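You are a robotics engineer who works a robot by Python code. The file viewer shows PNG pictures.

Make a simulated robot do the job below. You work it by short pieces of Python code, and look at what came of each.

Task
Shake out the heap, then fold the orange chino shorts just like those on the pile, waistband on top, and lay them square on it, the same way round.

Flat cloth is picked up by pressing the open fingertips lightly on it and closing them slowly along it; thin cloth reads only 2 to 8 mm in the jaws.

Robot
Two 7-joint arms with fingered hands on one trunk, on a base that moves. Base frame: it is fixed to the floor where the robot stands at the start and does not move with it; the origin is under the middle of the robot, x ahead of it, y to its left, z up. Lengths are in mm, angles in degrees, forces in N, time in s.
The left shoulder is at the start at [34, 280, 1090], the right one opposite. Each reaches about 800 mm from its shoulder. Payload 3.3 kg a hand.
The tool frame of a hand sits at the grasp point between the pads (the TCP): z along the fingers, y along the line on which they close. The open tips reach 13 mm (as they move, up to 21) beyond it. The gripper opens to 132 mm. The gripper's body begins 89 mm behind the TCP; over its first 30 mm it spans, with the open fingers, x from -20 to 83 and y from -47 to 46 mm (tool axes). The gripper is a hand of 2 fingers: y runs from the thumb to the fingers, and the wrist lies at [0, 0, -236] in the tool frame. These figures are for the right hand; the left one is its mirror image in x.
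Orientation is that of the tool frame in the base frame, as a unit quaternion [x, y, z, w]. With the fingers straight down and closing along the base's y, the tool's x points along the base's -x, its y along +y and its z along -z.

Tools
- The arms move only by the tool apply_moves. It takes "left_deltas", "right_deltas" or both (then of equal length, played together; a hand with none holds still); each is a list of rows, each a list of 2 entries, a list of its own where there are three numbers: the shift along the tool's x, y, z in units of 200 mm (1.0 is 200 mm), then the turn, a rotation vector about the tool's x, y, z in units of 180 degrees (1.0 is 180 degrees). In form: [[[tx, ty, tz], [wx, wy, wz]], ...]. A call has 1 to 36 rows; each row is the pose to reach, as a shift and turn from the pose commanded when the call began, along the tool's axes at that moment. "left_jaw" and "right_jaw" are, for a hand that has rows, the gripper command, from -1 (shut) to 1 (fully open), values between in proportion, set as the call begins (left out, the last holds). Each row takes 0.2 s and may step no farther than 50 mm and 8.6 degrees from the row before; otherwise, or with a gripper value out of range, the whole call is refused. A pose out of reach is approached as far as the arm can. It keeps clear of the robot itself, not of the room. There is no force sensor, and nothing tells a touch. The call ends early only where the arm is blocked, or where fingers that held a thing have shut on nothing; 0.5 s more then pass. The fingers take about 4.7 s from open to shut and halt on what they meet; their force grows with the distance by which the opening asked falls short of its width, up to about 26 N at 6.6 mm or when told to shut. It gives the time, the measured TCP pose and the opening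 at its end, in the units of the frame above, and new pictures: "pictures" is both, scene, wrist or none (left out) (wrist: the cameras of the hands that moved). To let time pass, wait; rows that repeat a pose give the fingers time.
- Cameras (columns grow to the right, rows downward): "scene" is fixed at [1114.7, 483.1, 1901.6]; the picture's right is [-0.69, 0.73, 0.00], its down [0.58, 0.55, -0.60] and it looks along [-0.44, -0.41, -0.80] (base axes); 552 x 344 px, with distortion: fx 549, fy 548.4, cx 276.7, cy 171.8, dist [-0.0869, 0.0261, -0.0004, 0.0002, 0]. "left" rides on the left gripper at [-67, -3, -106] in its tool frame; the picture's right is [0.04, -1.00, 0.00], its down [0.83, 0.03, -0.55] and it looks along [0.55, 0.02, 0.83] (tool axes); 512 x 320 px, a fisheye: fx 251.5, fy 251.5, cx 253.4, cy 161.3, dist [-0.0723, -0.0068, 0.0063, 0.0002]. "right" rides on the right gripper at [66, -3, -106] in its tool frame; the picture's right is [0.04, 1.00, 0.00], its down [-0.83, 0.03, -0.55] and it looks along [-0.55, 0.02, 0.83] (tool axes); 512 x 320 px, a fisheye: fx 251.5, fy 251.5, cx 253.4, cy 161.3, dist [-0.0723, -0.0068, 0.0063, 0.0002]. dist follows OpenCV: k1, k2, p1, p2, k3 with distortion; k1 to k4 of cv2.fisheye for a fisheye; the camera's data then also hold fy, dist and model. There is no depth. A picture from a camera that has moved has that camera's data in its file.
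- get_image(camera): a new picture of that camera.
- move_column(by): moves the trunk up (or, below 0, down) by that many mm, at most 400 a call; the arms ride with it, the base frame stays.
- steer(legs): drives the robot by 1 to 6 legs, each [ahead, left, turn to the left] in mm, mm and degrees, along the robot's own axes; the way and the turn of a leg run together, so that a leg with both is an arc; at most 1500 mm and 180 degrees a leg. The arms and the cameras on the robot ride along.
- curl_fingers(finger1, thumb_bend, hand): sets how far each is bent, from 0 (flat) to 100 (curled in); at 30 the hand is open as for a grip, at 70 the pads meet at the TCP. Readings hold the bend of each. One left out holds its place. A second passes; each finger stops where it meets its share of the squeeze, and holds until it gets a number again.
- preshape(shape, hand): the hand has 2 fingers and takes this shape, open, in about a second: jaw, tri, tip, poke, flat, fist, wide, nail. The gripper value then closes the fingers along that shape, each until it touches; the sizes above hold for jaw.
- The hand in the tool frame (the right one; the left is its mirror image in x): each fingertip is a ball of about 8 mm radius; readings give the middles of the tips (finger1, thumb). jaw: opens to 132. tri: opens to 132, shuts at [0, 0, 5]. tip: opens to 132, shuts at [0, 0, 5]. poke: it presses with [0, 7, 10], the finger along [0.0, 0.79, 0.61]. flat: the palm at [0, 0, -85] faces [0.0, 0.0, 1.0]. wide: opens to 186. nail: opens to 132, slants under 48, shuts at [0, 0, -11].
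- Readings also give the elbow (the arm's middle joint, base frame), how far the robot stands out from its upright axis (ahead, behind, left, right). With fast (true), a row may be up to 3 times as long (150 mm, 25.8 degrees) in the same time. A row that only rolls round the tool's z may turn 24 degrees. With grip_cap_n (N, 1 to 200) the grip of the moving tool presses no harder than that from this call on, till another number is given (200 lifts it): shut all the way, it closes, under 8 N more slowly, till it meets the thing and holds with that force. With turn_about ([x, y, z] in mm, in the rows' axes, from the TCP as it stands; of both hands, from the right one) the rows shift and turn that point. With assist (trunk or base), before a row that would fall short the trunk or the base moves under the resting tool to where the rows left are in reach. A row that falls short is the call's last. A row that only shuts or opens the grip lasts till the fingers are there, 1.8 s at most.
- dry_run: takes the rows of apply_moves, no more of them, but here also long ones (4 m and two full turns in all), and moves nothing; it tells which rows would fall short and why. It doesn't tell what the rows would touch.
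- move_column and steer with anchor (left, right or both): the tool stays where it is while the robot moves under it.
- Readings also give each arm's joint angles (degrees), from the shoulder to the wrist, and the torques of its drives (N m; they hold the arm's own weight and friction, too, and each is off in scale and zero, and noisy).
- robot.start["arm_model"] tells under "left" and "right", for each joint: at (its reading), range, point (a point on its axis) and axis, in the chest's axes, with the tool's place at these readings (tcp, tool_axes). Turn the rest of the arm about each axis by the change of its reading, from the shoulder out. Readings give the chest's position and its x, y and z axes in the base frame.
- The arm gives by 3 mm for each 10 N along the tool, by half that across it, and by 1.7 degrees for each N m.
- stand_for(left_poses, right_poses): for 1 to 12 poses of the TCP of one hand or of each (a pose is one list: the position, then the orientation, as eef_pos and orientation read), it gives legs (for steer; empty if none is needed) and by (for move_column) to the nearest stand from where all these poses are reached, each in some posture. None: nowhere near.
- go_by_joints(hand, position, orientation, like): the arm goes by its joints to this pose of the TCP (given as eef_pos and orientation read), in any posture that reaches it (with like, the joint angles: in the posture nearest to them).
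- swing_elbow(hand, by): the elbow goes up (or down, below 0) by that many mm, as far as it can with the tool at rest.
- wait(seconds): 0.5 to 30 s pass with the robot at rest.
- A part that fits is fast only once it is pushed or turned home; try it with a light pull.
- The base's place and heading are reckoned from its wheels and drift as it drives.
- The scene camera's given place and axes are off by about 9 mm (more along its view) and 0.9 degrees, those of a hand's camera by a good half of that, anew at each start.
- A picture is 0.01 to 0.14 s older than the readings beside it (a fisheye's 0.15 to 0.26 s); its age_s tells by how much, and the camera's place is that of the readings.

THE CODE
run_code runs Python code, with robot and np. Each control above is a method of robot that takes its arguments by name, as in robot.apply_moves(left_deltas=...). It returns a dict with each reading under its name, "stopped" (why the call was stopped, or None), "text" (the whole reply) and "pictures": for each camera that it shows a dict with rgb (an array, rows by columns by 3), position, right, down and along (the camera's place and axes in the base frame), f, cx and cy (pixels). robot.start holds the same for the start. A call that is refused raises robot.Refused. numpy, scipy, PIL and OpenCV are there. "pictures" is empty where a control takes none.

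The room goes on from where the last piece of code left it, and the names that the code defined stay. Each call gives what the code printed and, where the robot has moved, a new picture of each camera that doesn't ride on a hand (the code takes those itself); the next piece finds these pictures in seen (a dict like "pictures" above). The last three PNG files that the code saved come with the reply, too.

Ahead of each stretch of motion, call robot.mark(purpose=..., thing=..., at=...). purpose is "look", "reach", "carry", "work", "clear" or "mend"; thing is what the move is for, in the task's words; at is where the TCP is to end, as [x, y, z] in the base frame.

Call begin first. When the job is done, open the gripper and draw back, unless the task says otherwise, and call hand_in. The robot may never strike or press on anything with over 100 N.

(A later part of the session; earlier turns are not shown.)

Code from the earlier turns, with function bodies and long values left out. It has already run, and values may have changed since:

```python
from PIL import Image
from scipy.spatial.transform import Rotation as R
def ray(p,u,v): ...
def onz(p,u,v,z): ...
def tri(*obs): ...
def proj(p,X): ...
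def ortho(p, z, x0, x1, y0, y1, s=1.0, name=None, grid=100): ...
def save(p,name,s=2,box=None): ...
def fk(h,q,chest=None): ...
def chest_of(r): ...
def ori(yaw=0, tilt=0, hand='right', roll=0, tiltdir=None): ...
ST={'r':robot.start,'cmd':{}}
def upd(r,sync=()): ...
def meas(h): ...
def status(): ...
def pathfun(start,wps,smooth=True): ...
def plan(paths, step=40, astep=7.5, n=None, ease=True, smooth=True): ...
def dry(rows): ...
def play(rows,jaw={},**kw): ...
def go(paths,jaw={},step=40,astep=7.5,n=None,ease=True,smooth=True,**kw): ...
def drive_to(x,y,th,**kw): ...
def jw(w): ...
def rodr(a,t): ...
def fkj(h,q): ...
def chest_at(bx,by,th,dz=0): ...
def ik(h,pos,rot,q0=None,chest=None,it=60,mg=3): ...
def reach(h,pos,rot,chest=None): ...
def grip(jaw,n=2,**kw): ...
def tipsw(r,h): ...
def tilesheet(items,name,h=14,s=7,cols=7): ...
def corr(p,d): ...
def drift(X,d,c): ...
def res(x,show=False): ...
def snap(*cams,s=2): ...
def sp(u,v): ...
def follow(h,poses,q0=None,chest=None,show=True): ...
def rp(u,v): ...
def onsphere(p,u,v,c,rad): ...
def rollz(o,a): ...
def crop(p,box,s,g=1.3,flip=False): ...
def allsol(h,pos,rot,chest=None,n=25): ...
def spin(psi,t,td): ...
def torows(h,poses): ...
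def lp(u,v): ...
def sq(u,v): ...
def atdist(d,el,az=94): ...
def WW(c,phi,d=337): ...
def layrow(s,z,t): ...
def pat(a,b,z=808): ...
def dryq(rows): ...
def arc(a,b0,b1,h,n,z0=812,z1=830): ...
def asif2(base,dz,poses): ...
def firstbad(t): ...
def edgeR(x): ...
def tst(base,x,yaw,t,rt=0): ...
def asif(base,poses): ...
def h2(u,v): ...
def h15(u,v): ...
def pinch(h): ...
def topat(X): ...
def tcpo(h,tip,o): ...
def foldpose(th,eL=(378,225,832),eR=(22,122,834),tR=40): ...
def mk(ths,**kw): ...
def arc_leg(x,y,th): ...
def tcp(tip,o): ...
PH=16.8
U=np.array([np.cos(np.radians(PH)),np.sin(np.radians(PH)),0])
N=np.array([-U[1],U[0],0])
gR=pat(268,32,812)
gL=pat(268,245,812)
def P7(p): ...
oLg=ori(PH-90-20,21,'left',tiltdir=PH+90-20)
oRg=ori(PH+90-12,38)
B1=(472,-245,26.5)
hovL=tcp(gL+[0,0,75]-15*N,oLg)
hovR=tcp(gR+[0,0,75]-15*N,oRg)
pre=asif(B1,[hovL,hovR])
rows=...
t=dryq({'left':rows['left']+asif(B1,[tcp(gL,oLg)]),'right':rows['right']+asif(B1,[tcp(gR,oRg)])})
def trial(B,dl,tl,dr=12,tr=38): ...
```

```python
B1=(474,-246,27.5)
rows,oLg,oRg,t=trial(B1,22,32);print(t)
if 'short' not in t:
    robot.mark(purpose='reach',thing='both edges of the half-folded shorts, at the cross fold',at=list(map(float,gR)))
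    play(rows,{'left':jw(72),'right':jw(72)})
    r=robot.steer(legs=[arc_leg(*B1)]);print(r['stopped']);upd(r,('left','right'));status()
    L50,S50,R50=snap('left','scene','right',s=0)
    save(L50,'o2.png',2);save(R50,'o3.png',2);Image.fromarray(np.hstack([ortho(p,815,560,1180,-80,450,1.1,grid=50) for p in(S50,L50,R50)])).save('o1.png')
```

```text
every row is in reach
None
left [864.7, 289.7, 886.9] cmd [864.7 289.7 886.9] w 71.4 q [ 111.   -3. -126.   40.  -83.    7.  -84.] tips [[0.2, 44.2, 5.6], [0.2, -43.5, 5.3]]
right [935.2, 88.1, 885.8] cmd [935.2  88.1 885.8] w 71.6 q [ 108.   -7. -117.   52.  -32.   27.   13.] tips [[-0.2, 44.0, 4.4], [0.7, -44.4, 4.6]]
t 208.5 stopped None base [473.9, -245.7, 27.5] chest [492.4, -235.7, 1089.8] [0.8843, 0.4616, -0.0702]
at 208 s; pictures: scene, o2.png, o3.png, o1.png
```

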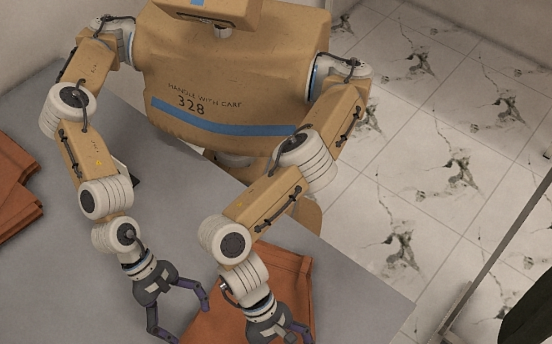

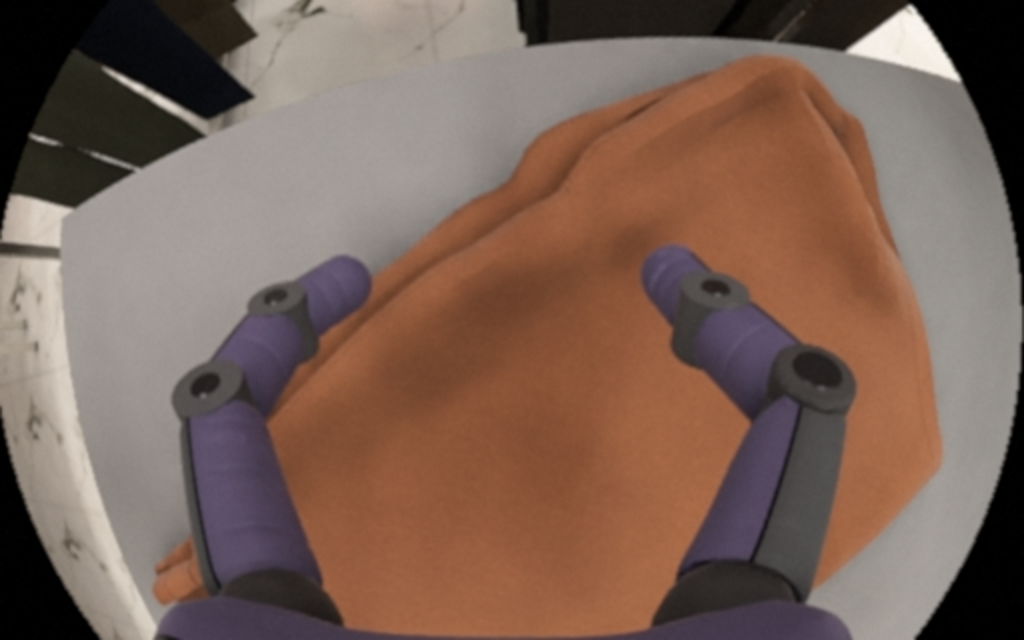

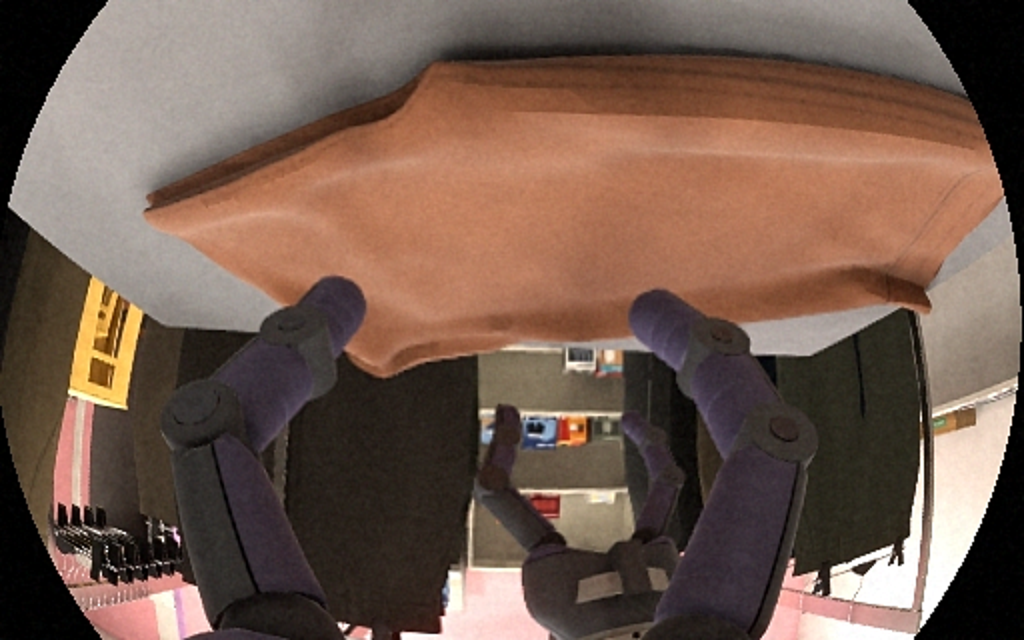

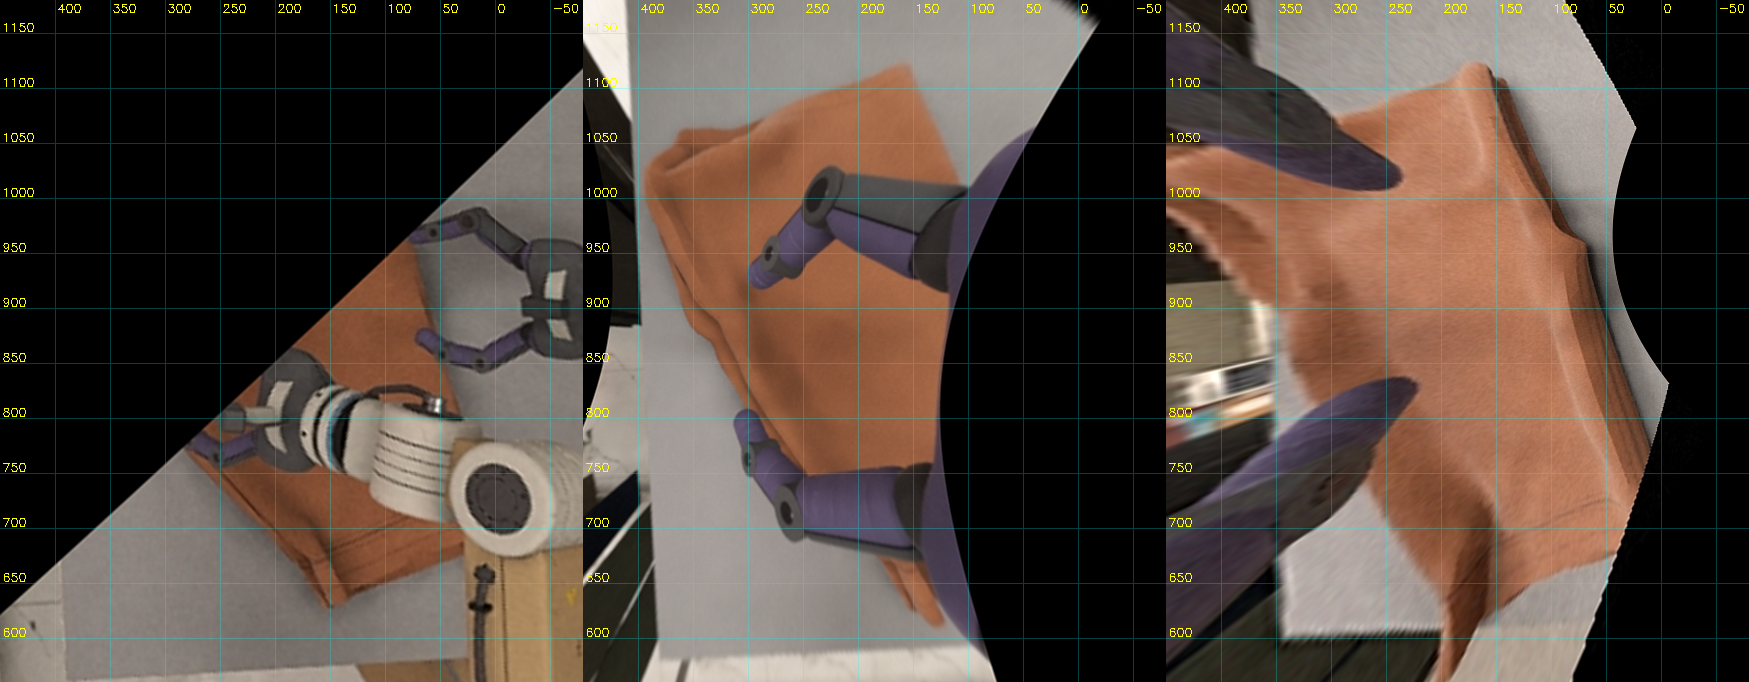

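```python
gL=pat(267,222,809);gR=pat(267,42,809);print(gL,gR)
for dl,tl,dr,tr in((14,26,12,38),(18,26,14,38),(22,30,14,39),(22,32,18,39)):
    oLg=ori(PH-90-dl,tl,'left',tiltdir=PH+90-dl);oRg=ori(PH+90-dr,tr)
    rows=plan({'left':[tcp(gL+[0,0,25],oLg),tcp(gL,oLg)],'right':[tcp(gR+[0,0,25],oRg),tcp(gR,oRg)]},step=16)
    t=dryq(rows);print(dl,tl,dr,tr,t);follow('left',rows['left']);follow('right',rows['right'])
    if 'short' not in t: break
if 'short' not in t:
    play(rows);status()
    for h in('left','right'): print(h,ST['r'][h+'_joint torques'],np.round(tipsw(ST['r'],h),1))
    L51,R51=snap('left','right',s=0);save(L51,'o1.png',2);save(R51,'o2.png',2)
```

```text
[875.43924692 285.69641824 809.        ] [927.46497037 113.37890868 809.        ]
14 26 12 38 left hand would fall short: row 3, 4, 5, 6, 7 (row 3: joint 3 at its end (1 is at the shoulder); short by 7.0 mm and 1.0 degrees; another posture of t
left end q [ 102.   -9. -146.   30.  -71.   28.  -72.] maxerr 15.3 elbow y 76.0 104.0
right end q [  97.  -15. -123.   37.  -27.   29.   11.] maxerr 0.0 elbow y -286.0 -260.0
18 26 14 38 left hand would fall short: row 4, 5, 6, 7 (row 4: joint 3 at its end (1 is at the shoulder); short by 12.0 mm and 2.0 degrees; another posture of the
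left end q [ 101.   -9. -146.   27.  -70.   27.  -77.] maxerr 6.3 elbow y 84.0 107.0
right end q [  97.  -15. -122.   39.  -28.   26.   12.] maxerr 0.0 elbow y -287.0 -262.0
22 30 14 39 every row is in reach
left end q [  98.  -11. -138.   22.  -75.   16.  -86.] maxerr 0.1 elbow y 88.0 110.0
right end q [  97.  -13. -121.   41.  -27.   24.   12.] maxerr 0.0 elbow y -287.0 -267.0
left [876.5, 283.2, 816.3] cmd [875.2 283.2 813.3] w 71.6 q [  99.   -9. -134.   26.  -76.   12.  -85.] tips [[0.2, 44.2, 5.6], [0.2, -43.5, 5.3]]
right [927.8, 110.2, 816.3] cmd [927.6 110.2 812.9] w 71.2 q [  98.  -12. -120.   43.  -28.   23.   12.] tips [[-0.5, 42.7, 4.7], [-0.3, -44.6, 5.2]]
t 210.1 stopped None base [473.8, -245.8, 27.5] chest [491.6, -236.7, 1090.1] [0.8843, 0.4617, -0.0691]
left [9.96, 0.78, 2.0, -2.51, 0.27, 0.16, -0.01] [[832.7 289.9 811.4]
 [920.  281.8 811.6]]
right [13.36, -0.03, 2.01, -2.39, -0.06, 0.15, -0.37] [[885.  111.4 812.8]
 [972.2 116.  812.7]]
at 210 s; pictures: scene, o1.png, o2.png
```

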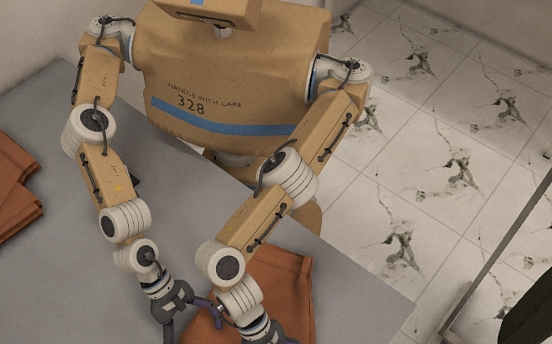

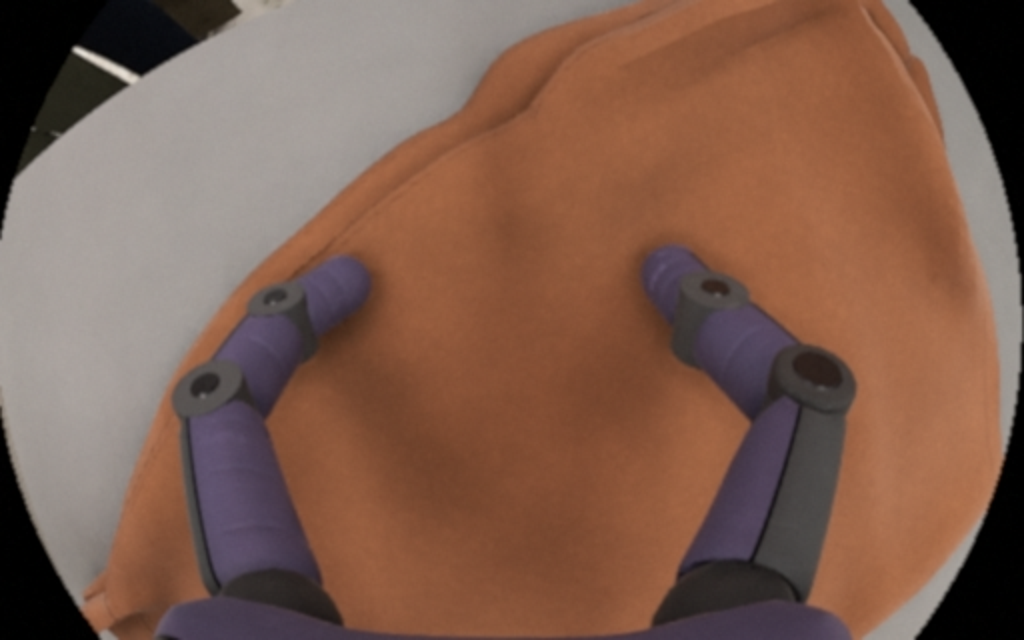

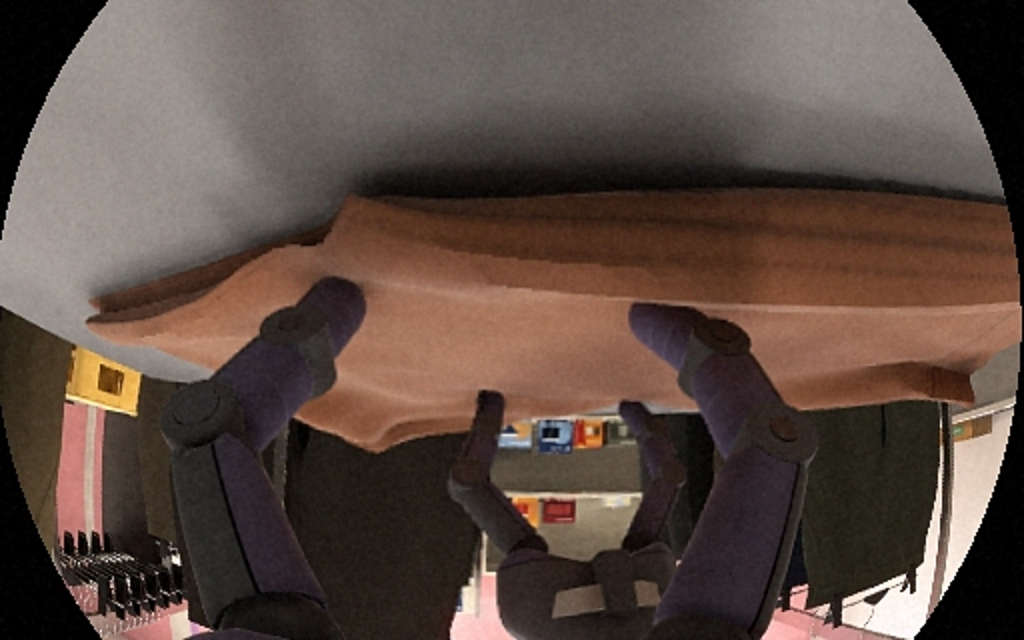

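```python
robot.mark(purpose='work',thing='pinch the cross fold of the orange chino shorts',at=list(map(float,gR)))
rows={h:[(ST['cmd'][h][0]+[0,0,1.2],ST['cmd'][h][1])]*13 for h in('left','right')}
play(rows,{'left':-1,'right':-1});grip({'left':-1,'right':-1},n=1);status()
L52,R52=snap('left','right',s=0);save(L52,'o1.png',2);save(R52,'o2.png',2)
```

```text
left [876.7, 282.6, 815.7] cmd [875.2 283.2 814.5] w 13.6 q [ 100.   -8. -133.   26.  -76.   11.  -85.] tips [[-0.4, 8.0, 1.3], [-0.8, -8.7, 2.0]]
right [927.3, 111.4, 815.4] cmd [927.6 110.2 814.1] w 17.6 q [  98.  -13. -120.   42.  -28.   24.   12.] tips [[0.1, 28.1, 2.5], [0.7, 6.5, -0.5]]
t 214.1 stopped None base [473.8, -245.7, 27.5] chest [491.8, -236.2, 1089.8] [0.8843, 0.4618, -0.0696]
at 214 s; pictures: scene, o1.png, o2.png
```

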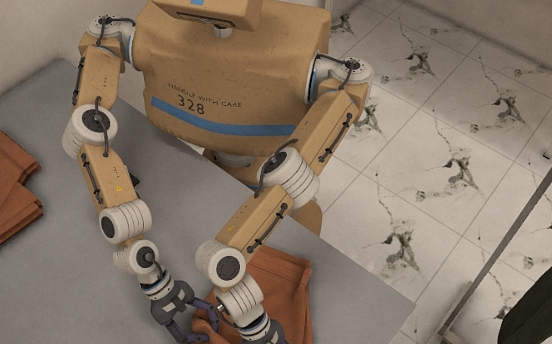

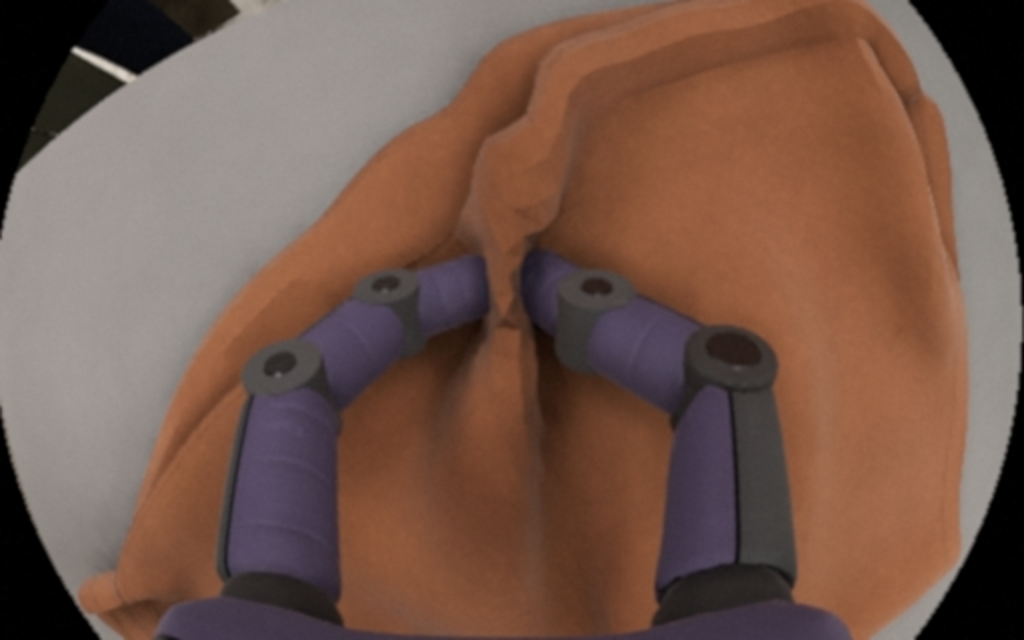

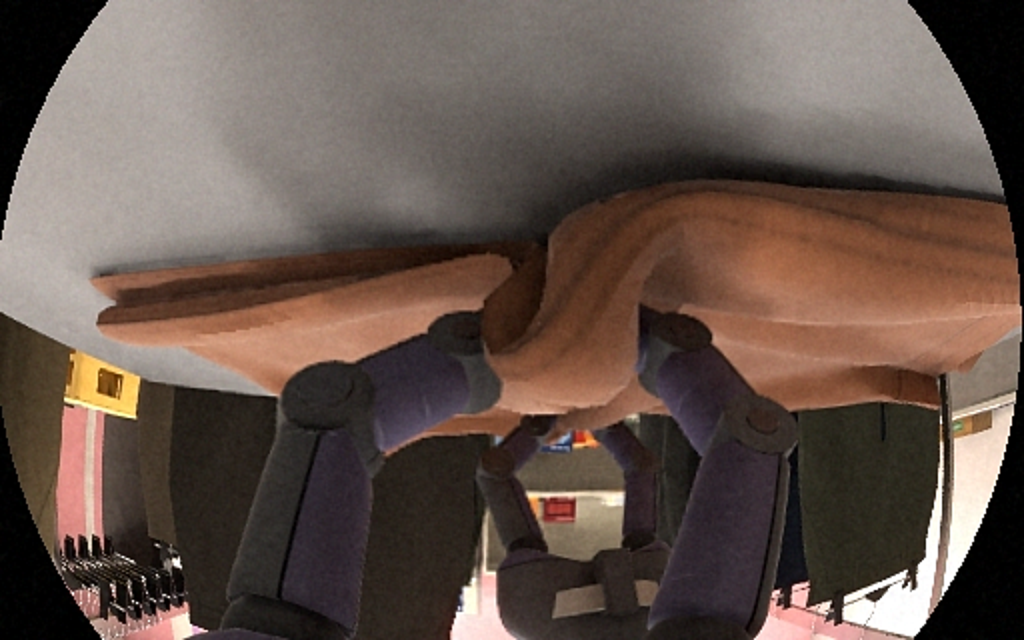

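```python
offs={h:np.mean(ST['r'][h+'_fingertips'],0) for h in('left','right')};a,b=pinch('left'),pinch('right');print(a,b,np.linalg.norm(a-b),offs)
d=np.linalg.norm((a-b)[:2]);nb=np.array([875,-35,819.]);ang=np.radians(92);na=nb+d*np.array([np.cos(ang),np.sin(ang),0])
oL_=ori(-98,12,'left',tiltdir=82);oR_=ori(85,22)
rows=plan({'left':[tcpo('left',a+[0,0,5]+.06*(na-a),ST['cmd']['left'][1]),tcpo('left',na,oL_)],'right':[tcpo('right',b+[0,0,5]+.06*(nb-b),ST['cmd']['right'][1]),tcpo('right',nb,oR_)]},step=20)
t=dryq(rows);print(t)
if 'short' not in t:
    robot.mark(purpose='mend',thing='slide the half-folded shorts within reach, to grip the lower leg too',at=list(map(float,na)))
    play(rows);status()
    L53,S53,R53=snap('left','scene','right',s=0);save(L53,'o1.png',2);save(R53,'o2.png',2);ortho(S53,812,560,1180,-150,400,1.4,'o3.png',grid=50)
```

```text
[877.17345937 283.91087012 814.57640944] [910.00188398 110.83634609 814.44738443] 176.16047507569465 {'left': array([-0.6 , -0.35,  1.65]), 'right': array([ 0.4, 17.3,  1. ])}
every row is in reach
left [868.3, 140.4, 819.5] cmd [868.4 140.2 820.5] w 13.2 q [ 110.   -7. -125.   52.  -75.   23.  -68.] tips [[-0.4, 8.0, 1.3], [-0.8, -8.7, 2.0]]
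right [892.2, -36.5, 820.2] cmd [892.2 -36.5 820.1] w 13.6 q [ 112.    5. -116.   88.  -47.    8.   30.] tips [[0.5, 26.9, 4.3], [-0.2, 6.3, 1.4]]
t 217.2 stopped None base [473.8, -245.8, 27.5] chest [492.3, -236.4, 1090.2] [0.8843, 0.4617, -0.0698]
at 218 s; pictures: scene, o1.png, o2.png, o3.png
```

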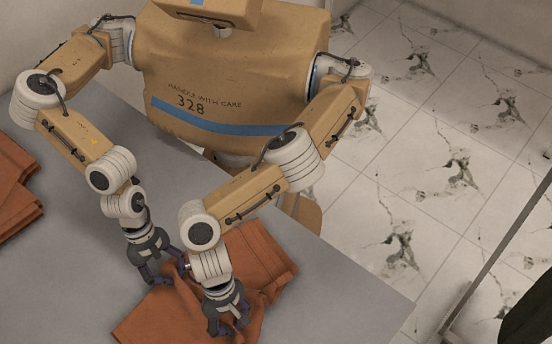

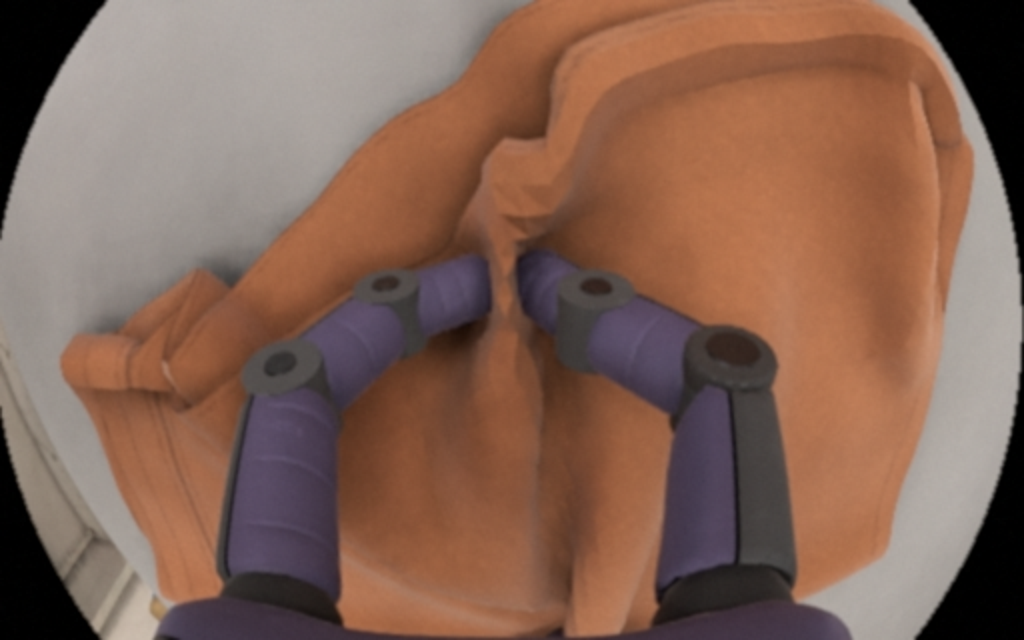

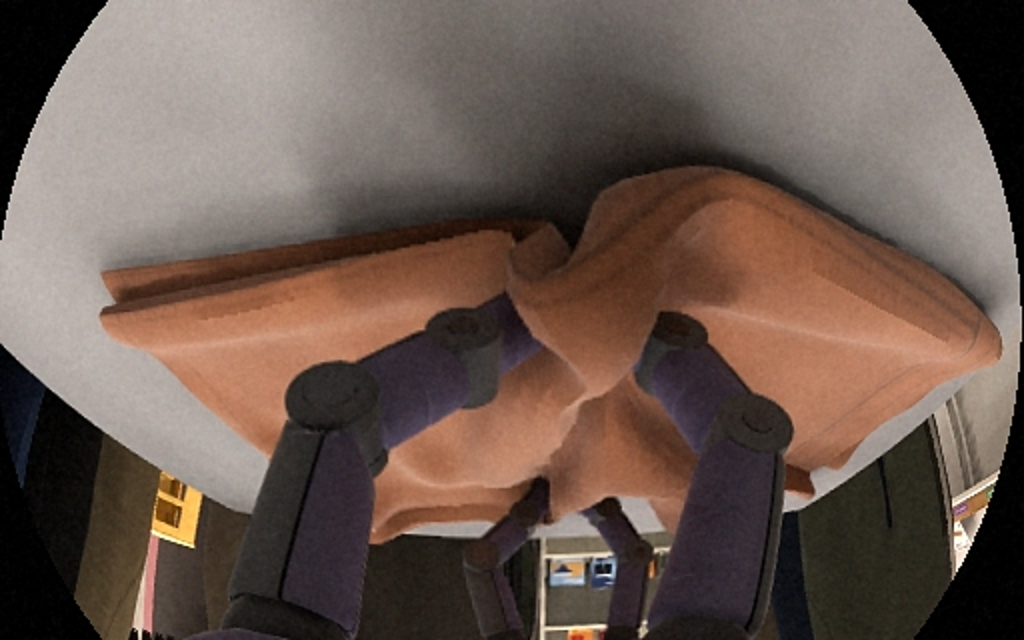

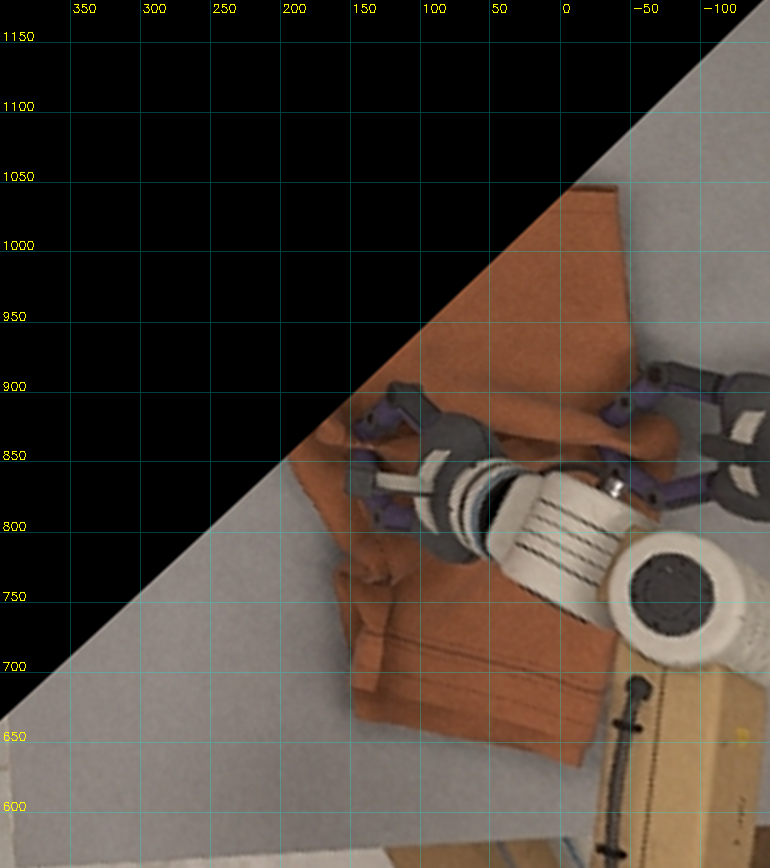

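```python
pl,ol=ST['cmd']['left'];pr,orr=ST['cmd']['right']
oLw=ori(-98,3,'left',tiltdir=0);oRw=ori(82,32)
rows=plan({'left':[(pl+[0,0,70],ol),([760,140,915],ori(-98,6,'left',tiltdir=40)),tcp([690,128,890],oLw)],'right':[(pr+[0,-10,70],orr),([750,-35,915],ori(83,27)),tcp([665,-15,890],oRw)]},step=36)
t=dryq({'left':rows['left']+[tcp([680,122,810],oLw)],'right':rows['right']+[tcp([657,-2,810],oRw)]});print(t)
if 'short' not in t:
    robot.mark(purpose='mend',thing='regrip the half-folded shorts at the waistband',at=[680,122,810])
    grip({'left':jw(62),'right':jw(62)},n=1)
    play(rows);status()
    L54,S54,R54=snap('left','scene','right',s=0);save(L54,'o1.png',2);save(R54,'o2.png',2)
    Image.fromarray(np.hstack([ortho(p,812,580,1100,-120,260,1.5,grid=50) for p in(S54,L54,R54)])).save('o3.png')
```

```text
right hand would fall short: row 11 (row 11: the arm would meet the robot's body; short by 81.0 mm and 0.0 degrees; the last pose is in reach with the
at 218 s; pictures: scene
```

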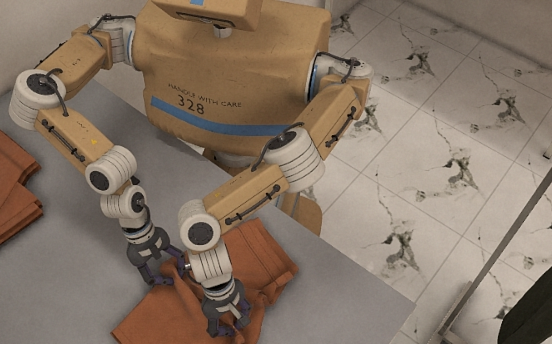

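```python
import inspect
status()
```

```text
left [868.3, 140.4, 819.5] cmd [868.4 140.2 820.5] w 13.2 q [ 110.   -7. -125.   52.  -75.   23.  -68.] tips [[-0.4, 8.0, 1.3], [-0.8, -8.7, 2.0]]
right [892.2, -36.5, 820.2] cmd [892.2 -36.5 820.1] w 13.6 q [ 112.    5. -116.   88.  -47.    8.   30.] tips [[0.5, 26.9, 4.3], [-0.2, 6.3, 1.4]]
t 217.2 stopped None base [473.8, -245.8, 27.5] chest [492.3, -236.4, 1090.2] [0.8843, 0.4617, -0.0698]
at 218 s; pictures: none, as the robot has not moved
```

```python
S,L,Rr=snap('scene','left','right',s=2)
```

```text
at 218 s; pictures: scene.png, left.png, right.png
```

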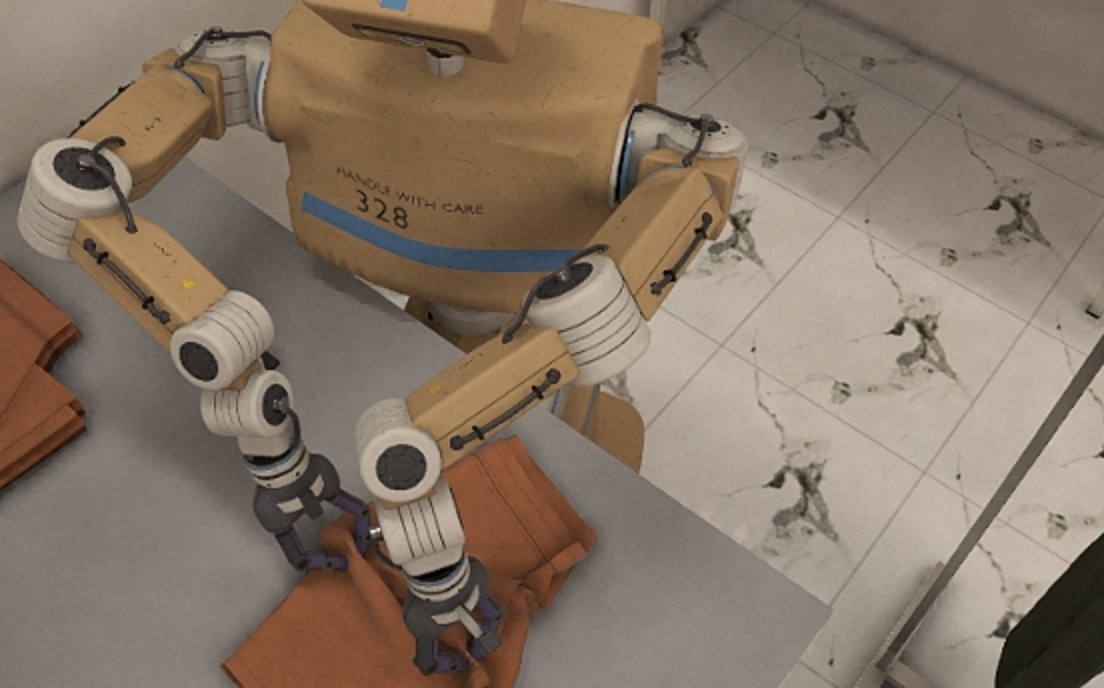

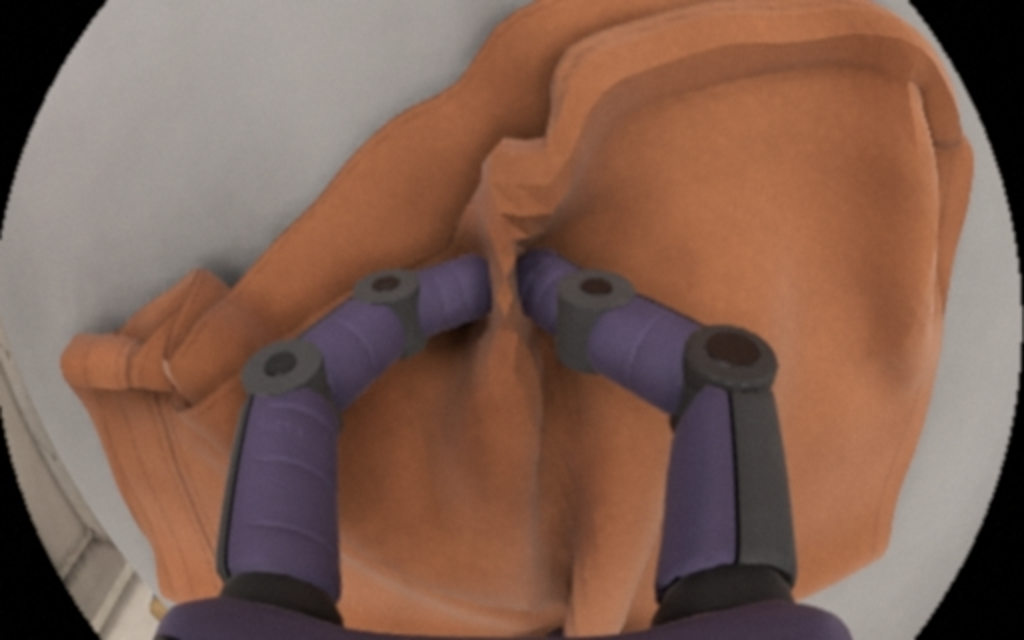

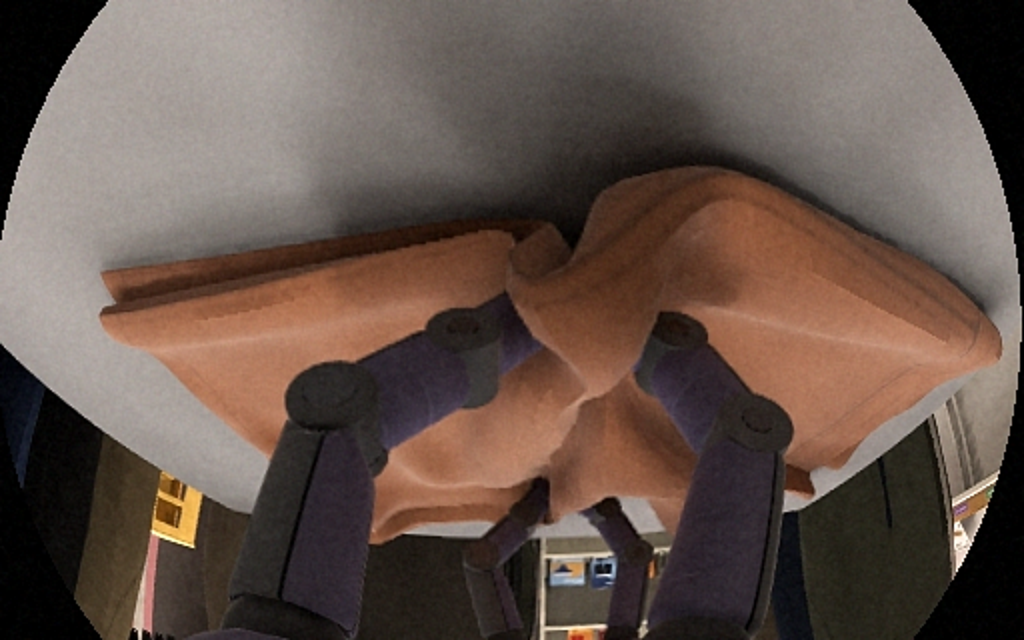

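```python
def DQ(base,pl,pr):
    return dryq({'left':asif(base,pl),'right':asif(base,pr)})
oL=lambda t,y=-102,d=-12: ori(y,t,'left',tiltdir=d)
oR=lambda t,y=78,d=-12: ori(y,t,'right',tiltdir=d)
for base in [(300,-130,15),(270,-70,5),(330,-170,20)]:
    pl=[tcp([760,150,900],oL(5)),tcp([690,128,890],oL(3)),tcp([685,128,810],oL(3)),tcp([720,120,1000],oL(20)),tcp([760,120,1200],oL(50)),tcp([780,120,1390],oL(70))]
    pr=[tcp([750,-16,900],oR(5)),tcp([665,-5,890],oR(3)),tcp([657,-2,810],oR(3)),tcp([692,-10,1000],oR(20)),tcp([732,-10,1200],oR(50)),tcp([752,-10,1390],oR(70))]
    print(base,DQ(base,pl,pr))
```

```text
(300, -130, 15) right hand would fall short: row 1, 2, 3, 4, 5, 6 (row 1: the arm would meet the robot's body; short by 23.0 mm and 6.0 degrees; no clear posture reac
(270, -70, 5) right hand would fall short: row 1, 2, 3, 4, 5, 6 (row 1: the arm would meet the robot's body; short by 33.0 mm and 10.0 degrees; no clear posture rea
(330, -170, 20) right hand would fall short: row 1, 2, 3, 4, 5, 6 (row 1: the arm would meet the robot's body; short by 23.0 mm and 6.0 degrees; no clear posture reac
at 218 s; pictures: scene
```

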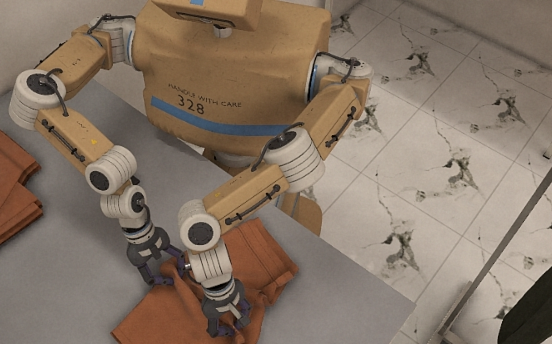

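```python
def oo(h,yaw,fwd,splay):
    # closing along the direction 'yaw' (deg from +x); fingers lean inward by splay (about the closing axis), then forward by fwd
    b=ori(90,0,'right') if h=='right' else ori(-90,0,'left')
    s=splay if h=='right' else -splay
    return R.from_euler('z',yaw,degrees=True)*R.from_euler('y',-fwd,degrees=True)*R.from_euler('x',s,degrees=True)*b
print(oo('right',-12,0,20).apply([0,0,1]),oo('left',-12,0,20).apply([0,0,1]),oo('right',0,30,0).apply([0,0,1]))
def DF(base,pl,pr):
    rows={'left':asif(base,pl),'right':asif(base,pr)}
    t=robot.dry_run(**{h+'_deltas':torows(h,v[:36]) for h,v in rows.items()})['text']
    return ' / '.join(l[:420] for l in t.split('\n') if 'fingertips' not in l)
for base in [(300,-130,15),(270,-70,5),(250,-20,0)]:
  for sl,sr in [(10,20),(15,25),(5,30)]:
    oL=lambda t: oo('left',-12,t,sl); oR=lambda t: oo('right',-12,t,sr)
    pl=[tcp([760,150,900],oL(0)),tcp([690,128,890],oL(0)),tcp([685,128,810],oL(0)),tcp([720,120,1000],oL(20)),tcp([760,120,1200],oL(50)),tcp([780,120,1390],oL(70))]
    pr=[tcp([750,-16,900],oR(0)),tcp([665,-5,890],oR(0)),tcp([657,-2,810],oR(0)),tcp([692,-10,1000],oR(20)),tcp([732,-10,1200],oR(50)),tcp([752,-10,1390],oR(70))]
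    print(base,sl,sr,DF(base,pl,pr))
```

```text
[ 0.07110999  0.33454618 -0.93969262] [-0.07110999 -0.33454618 -0.93969262] [ 0.5        0.        -0.8660254]
(300, -130, 15) 10 20 right hand would fall short: row 6 (row 6: the arm would meet the robot's body; short by 116.0 mm and 12.0 degrees; the last pose is in reach with the trunk moved by 100.0 mm; with assist the robot looks for a place from which the rows are in reach)
(300, -130, 15) 15 25 right hand would fall short: row 6 (row 6: the arm would meet the robot's body; short by 43.0 mm and 5.0 degrees; the last pose is in reach with the trunk moved by 50.0 mm; with assist the robot looks for a place from which the rows are in reach)
(300, -130, 15) 5 30 every row is in reach
(270, -70, 5) 10 20 right hand would fall short: row 6 (row 6: the arm would meet the robot's body; short by 47.0 mm and 5.0 degrees; the last pose is in reach with the trunk moved by 50.0 mm; with assist the robot looks for a place from which the rows are in reach)
(270, -70, 5) 15 25 every row is in reach
(270, -70, 5) 5 30 every row is in reach
(250, -20, 0) 10 20 every row is in reach
(250, -20, 0) 15 25 every row is in reach
(250, -20, 0) 5 30 every row is in reach
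at 218 s; pictures: scene
```

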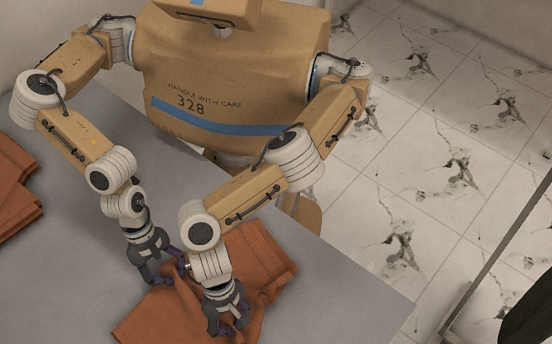

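```python
def seq(sl,sr,zt=1390):
    W=[(930,zt,70),(940,1290,65),(1060,1200,58),(1190,1110,50),(1120,1060,40),(1020,980,25),(940,880,10),(932,862,8)]
    pl=[tcp([x-9,-548+(x-930)*.061,z],oo('left',3.5,t,sl)) for x,z,t in W]
    pr=[tcp([x,-695+(x-930)*.061,z],oo('right',3.5,t,sr)) for x,z,t in W]
    return pl,pr
for base in [(505,-480,-2),(505,-480,-8),(480,-470,-5)]:
    for sl,sr in [(15,20),(25,10),(30,5)]:
        pl,pr=seq(sl,sr)
        print(base,sl,sr,DF(base,pl,pr))
        ch=chest_at(*base) if False else None
```

```text
(505, -480, -2) 15 20 left hand would fall short: row 1, 4, 5, 6 (row 1: joint 1, 5 at its end (1 is at the shoulder); short by 35.0 mm and 4.0 degrees; the last pose is in reach with the trunk moved by 50.0 mm; with assist the robot looks for a place from which the rows are in reach)
(505, -480, -2) 25 10 left hand would fall short: row 4 (row 4: the arm would meet the robot's body; short by 6.0 mm and 0.0 degrees; another posture of the arm reaches the last pose; with assist the robot looks for a place from which the rows are in reach)
(505, -480, -2) 30 5 every row is in reach
(505, -480, -8) 15 20 left hand would fall short: row 1, 2, 4 (row 1: joint 1, 5 at its end (1 is at the shoulder); short by 65.0 mm and 8.0 degrees; another posture of the arm reaches the last pose; with assist the robot looks for a place from which the rows are in reach)
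(505, -480, -8) 25 10 every row is in reach
(505, -480, -8) 30 5 every row is in reach
(480, -470, -5) 15 20 left hand would fall short: row 1, 4, 5, 6 (row 1: the arm would meet the robot's body; short by 30.0 mm and 4.0 degrees; another posture of the arm reaches the last pose; with assist the robot looks for a place from which the rows are in reach)
(480, -470, -5) 25 10 left hand would fall short: row 4 (row 4: the arm would meet the robot's body; short by 20.0 mm and 1.0 degrees; another posture of the arm reaches the last pose; with assist the robot looks for a place from which the rows are in reach)
(480, -470, -5) 30 5 every row is in reach
at 218 s; pictures: scene
```

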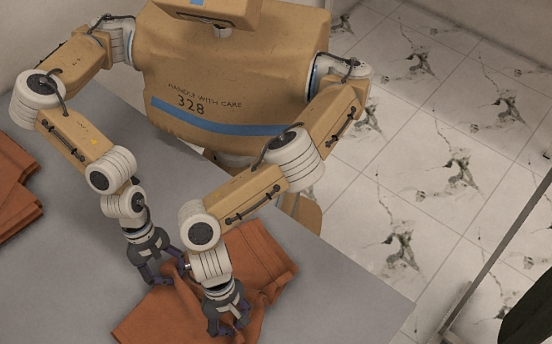

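```python
for base in [(250,-20,0),(260,-40,8),(270,-60,12),(280,-90,18),(230,-20,5)]:
  for sl,sr in [(20,15),(25,10)]:
    oL=lambda t: oo('left',-12,t,sl); oR=lambda t: oo('right',-12,t,sr)
    pl=[tcp([760,150,900],oL(0)),tcp([690,128,890],oL(0)),tcp([685,128,810],oL(0)),tcp([720,120,1000],oL(20)),tcp([760,120,1200],oL(50))]
    pr=[tcp([750,-16,900],oR(0)),tcp([665,-5,890],oR(0)),tcp([657,-2,810],oR(0)),tcp([692,-10,1000],oR(20)),tcp([732,-10,1200],oR(50))]
    print(base,sl,sr,DF(base,pl,pr)[:160])
    follow('left',pl,chest=chest_at(*base))
print(ST['r']['text'])
```

```text
(250, -20, 0) 20 15 every row is in reach
left end q [132.  34. -74.  88. -78.  10. -44.] maxerr 0.1 elbow y 276.0 401.0
(250, -20, 0) 25 10 right hand would fall short: row 1 (row 1: the arm would meet the robot's body; short by 10.0 mm and 2.0 degrees; another posture of the arm reaches the last po
left end q [128.  36. -70.  86. -77.  12. -49.] maxerr 0.2 elbow y 286.0 410.0
(260, -40, 8) 20 15 every row is in reach
left end q [131.  27. -75.  80. -73.  14. -51.] maxerr 0.2 elbow y 225.0 381.0
(260, -40, 8) 25 10 every row is in reach
left end q [127.  28. -72.  77. -73.  16. -56.] maxerr 0.2 elbow y 237.0 389.0
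(270, -60, 12) 20 15 every row is in reach
left end q [134.  27. -84.  79. -65.  21. -52.] maxerr 0.2 elbow y 225.0 369.0
(270, -60, 12) 25 10 every row is in reach
left end q [127.  26. -73.  74. -72.  20. -60.] maxerr 0.3 elbow y 231.0 373.0
(280, -90, 18) 20 15 left hand would fall short: row 1 (row 1: joint 3 at its end (1 is at the shoulder); short by 47.0 mm and 13.0 degrees; another posture of the arm reaches the l
left end q [131.  22. -80.  70. -68.  23. -61.] maxerr 17.7 elbow y 225.0 336.0
(280, -90, 18) 25 10 left hand would fall short: row 1 (row 1: joint 3 at its end (1 is at the shoulder); short by 53.0 mm and 17.0 degrees; another posture of the arm reaches the l
left end q [129.  23. -81.  67. -65.  29. -64.] maxerr 15.8 elbow y 236.0 341.0
(230, -20, 5) 20 15 every row is in reach
left end q [141.  26. -98.  79. -56.  22. -43.] maxerr 2.5 elbow y 251.0 384.0
(230, -20, 5) 25 10 every row is in reach
left end q [136.  28. -92.  77. -58.  24. -49.] maxerr 0.3 elbow y 257.0 394.0
time_s: 217.2
left_eef_pos: [868.3, 140.4, 819.5]
left_orientation: [-0.654, 0.749, 0.069, 0.081]
left_grip_width: 13.2
left_shape: jaw
left_bend: [71.0, 68.0]
left_fingertips: [[-0.4, 8.0, 1.3], [-0.8, -8.7, 2.0]]
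left_joint angles: [109.5, -6.7, -124.8, 51.7, -75.0, 23.1, -67.9]
left_joint torques: [11.97, 2.19, 3.3, -2.93, -0.37, -0.28, -0.1]
left_elbow: [650.0, 98.0, 1152.0]
right_eef_pos: [892.2, -36.5, 820.2]
right_orientation: [-0.665, 0.722, 0.129, 0.142]
right_grip_width: 13.6
right_shape: jaw
right_bend: [59.0, 73.0]
right_fingertips: [[0.5, 26.9, 4.3], [-0.2, 6.3, 1.4]]
right_joint angles: [112.0, 4.7, -115.5, 88.0, -46.6, 8.2, 30.2]
right_joint torques: [14.3, 1.42, 4.69, -2.95, -0.04, 0.07, -0.25]
right_elbow: [884.0, -346.0, 1170.0]
left joints allow a turn about the tool's z of: [120.0, -250.0]
right joints allow a turn about the tool's z of: [160.0, -220.0]
trunk travel left (down, up): [-372.0, 389.0]
robot x, y, heading: [473.8, -245.8, 27.5]
stands out: [570.0, 300.0, 340.0, 350.0]
chest position: [492.3, -236.4, 1090.2]
chest axes: [[0.8843, 0.4617, -0.0698], [-0.4628, 0.8865, 0.0], [0.0618, 0.0323, 0.9976]]
at 218 s; pictures: scene
```

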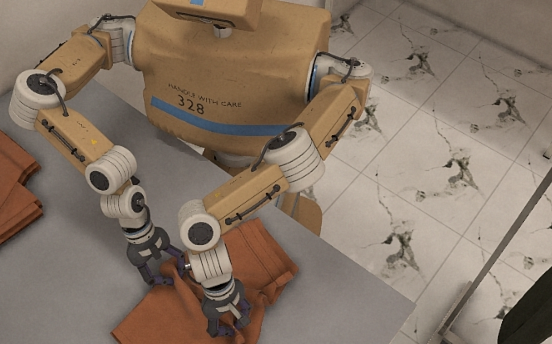

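```python
robot.mark(purpose='mend',thing='orange chino shorts',at=[880,52,915])
grip({'left':jw(62),'right':jw(62)},1)
status()
oL0=ST['cmd']['left'][1];oR0=ST['cmd']['right'][1]
rows=plan({'left':[(np.array([868,142,870.]),oL0),(np.array([862,142,925.]),oo('left',0,0,8))],
           'right':[(np.array([892,-48,870.]),oR0),(np.array([880,-40,925.]),oo('right',0,0,20))]},step=30)
print(dryq(rows))
```

```text
left [868.3, 140.7, 819.6] cmd [868.4 140.2 820.5] w 62.2 q [ 110.   -7. -125.   52.  -75.   23.  -68.] tips [[-0.3, 39.4, 4.8], [-0.1, -41.2, 3.4]]
right [891.8, -36.3, 820.7] cmd [892.2 -36.5 820.1] w 45.2 q [ 112.    5. -116.   88.  -47.    8.   30.] tips [[0.1, 28.1, 5.1], [0.3, -32.0, 3.9]]
t 219.6 stopped None base [473.8, -245.8, 27.5] chest [492.3, -236.4, 1090.2] [0.8843, 0.4617, -0.0698]
every row is in reach
at 220 s; pictures: scene
```

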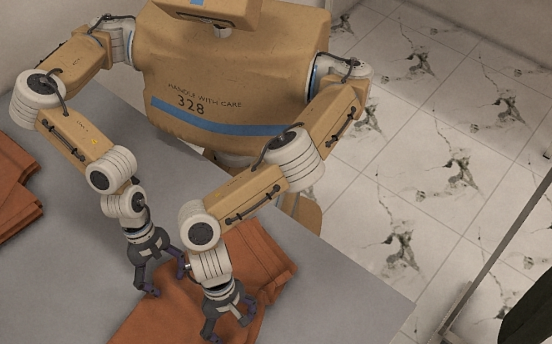

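```python
play(rows);status()
S,L,Rr=snap('scene','left','right',s=2)
```

```text
left [861.3, 142.7, 924.7] cmd [862. 142. 925.] w 62.4 q [ 122.   -5. -146.   44.  -62.   68.  -65.] tips [[-0.3, 39.4, 4.8], [-0.1, -41.2, 3.4]]
right [879.9, -39.0, 925.4] cmd [880. -40. 925.] w 61.4 q [ 125.    4. -110.   85.  -55.   24.   28.] tips [[-0.1, 39.1, 6.3], [0.0, -39.0, 5.0]]
t 221.6 stopped None base [473.8, -245.8, 27.5] chest [492.2, -236.3, 1089.7] [0.8843, 0.4617, -0.0699]
at 222 s; pictures: scene, scene.png, left.png, right.png
```

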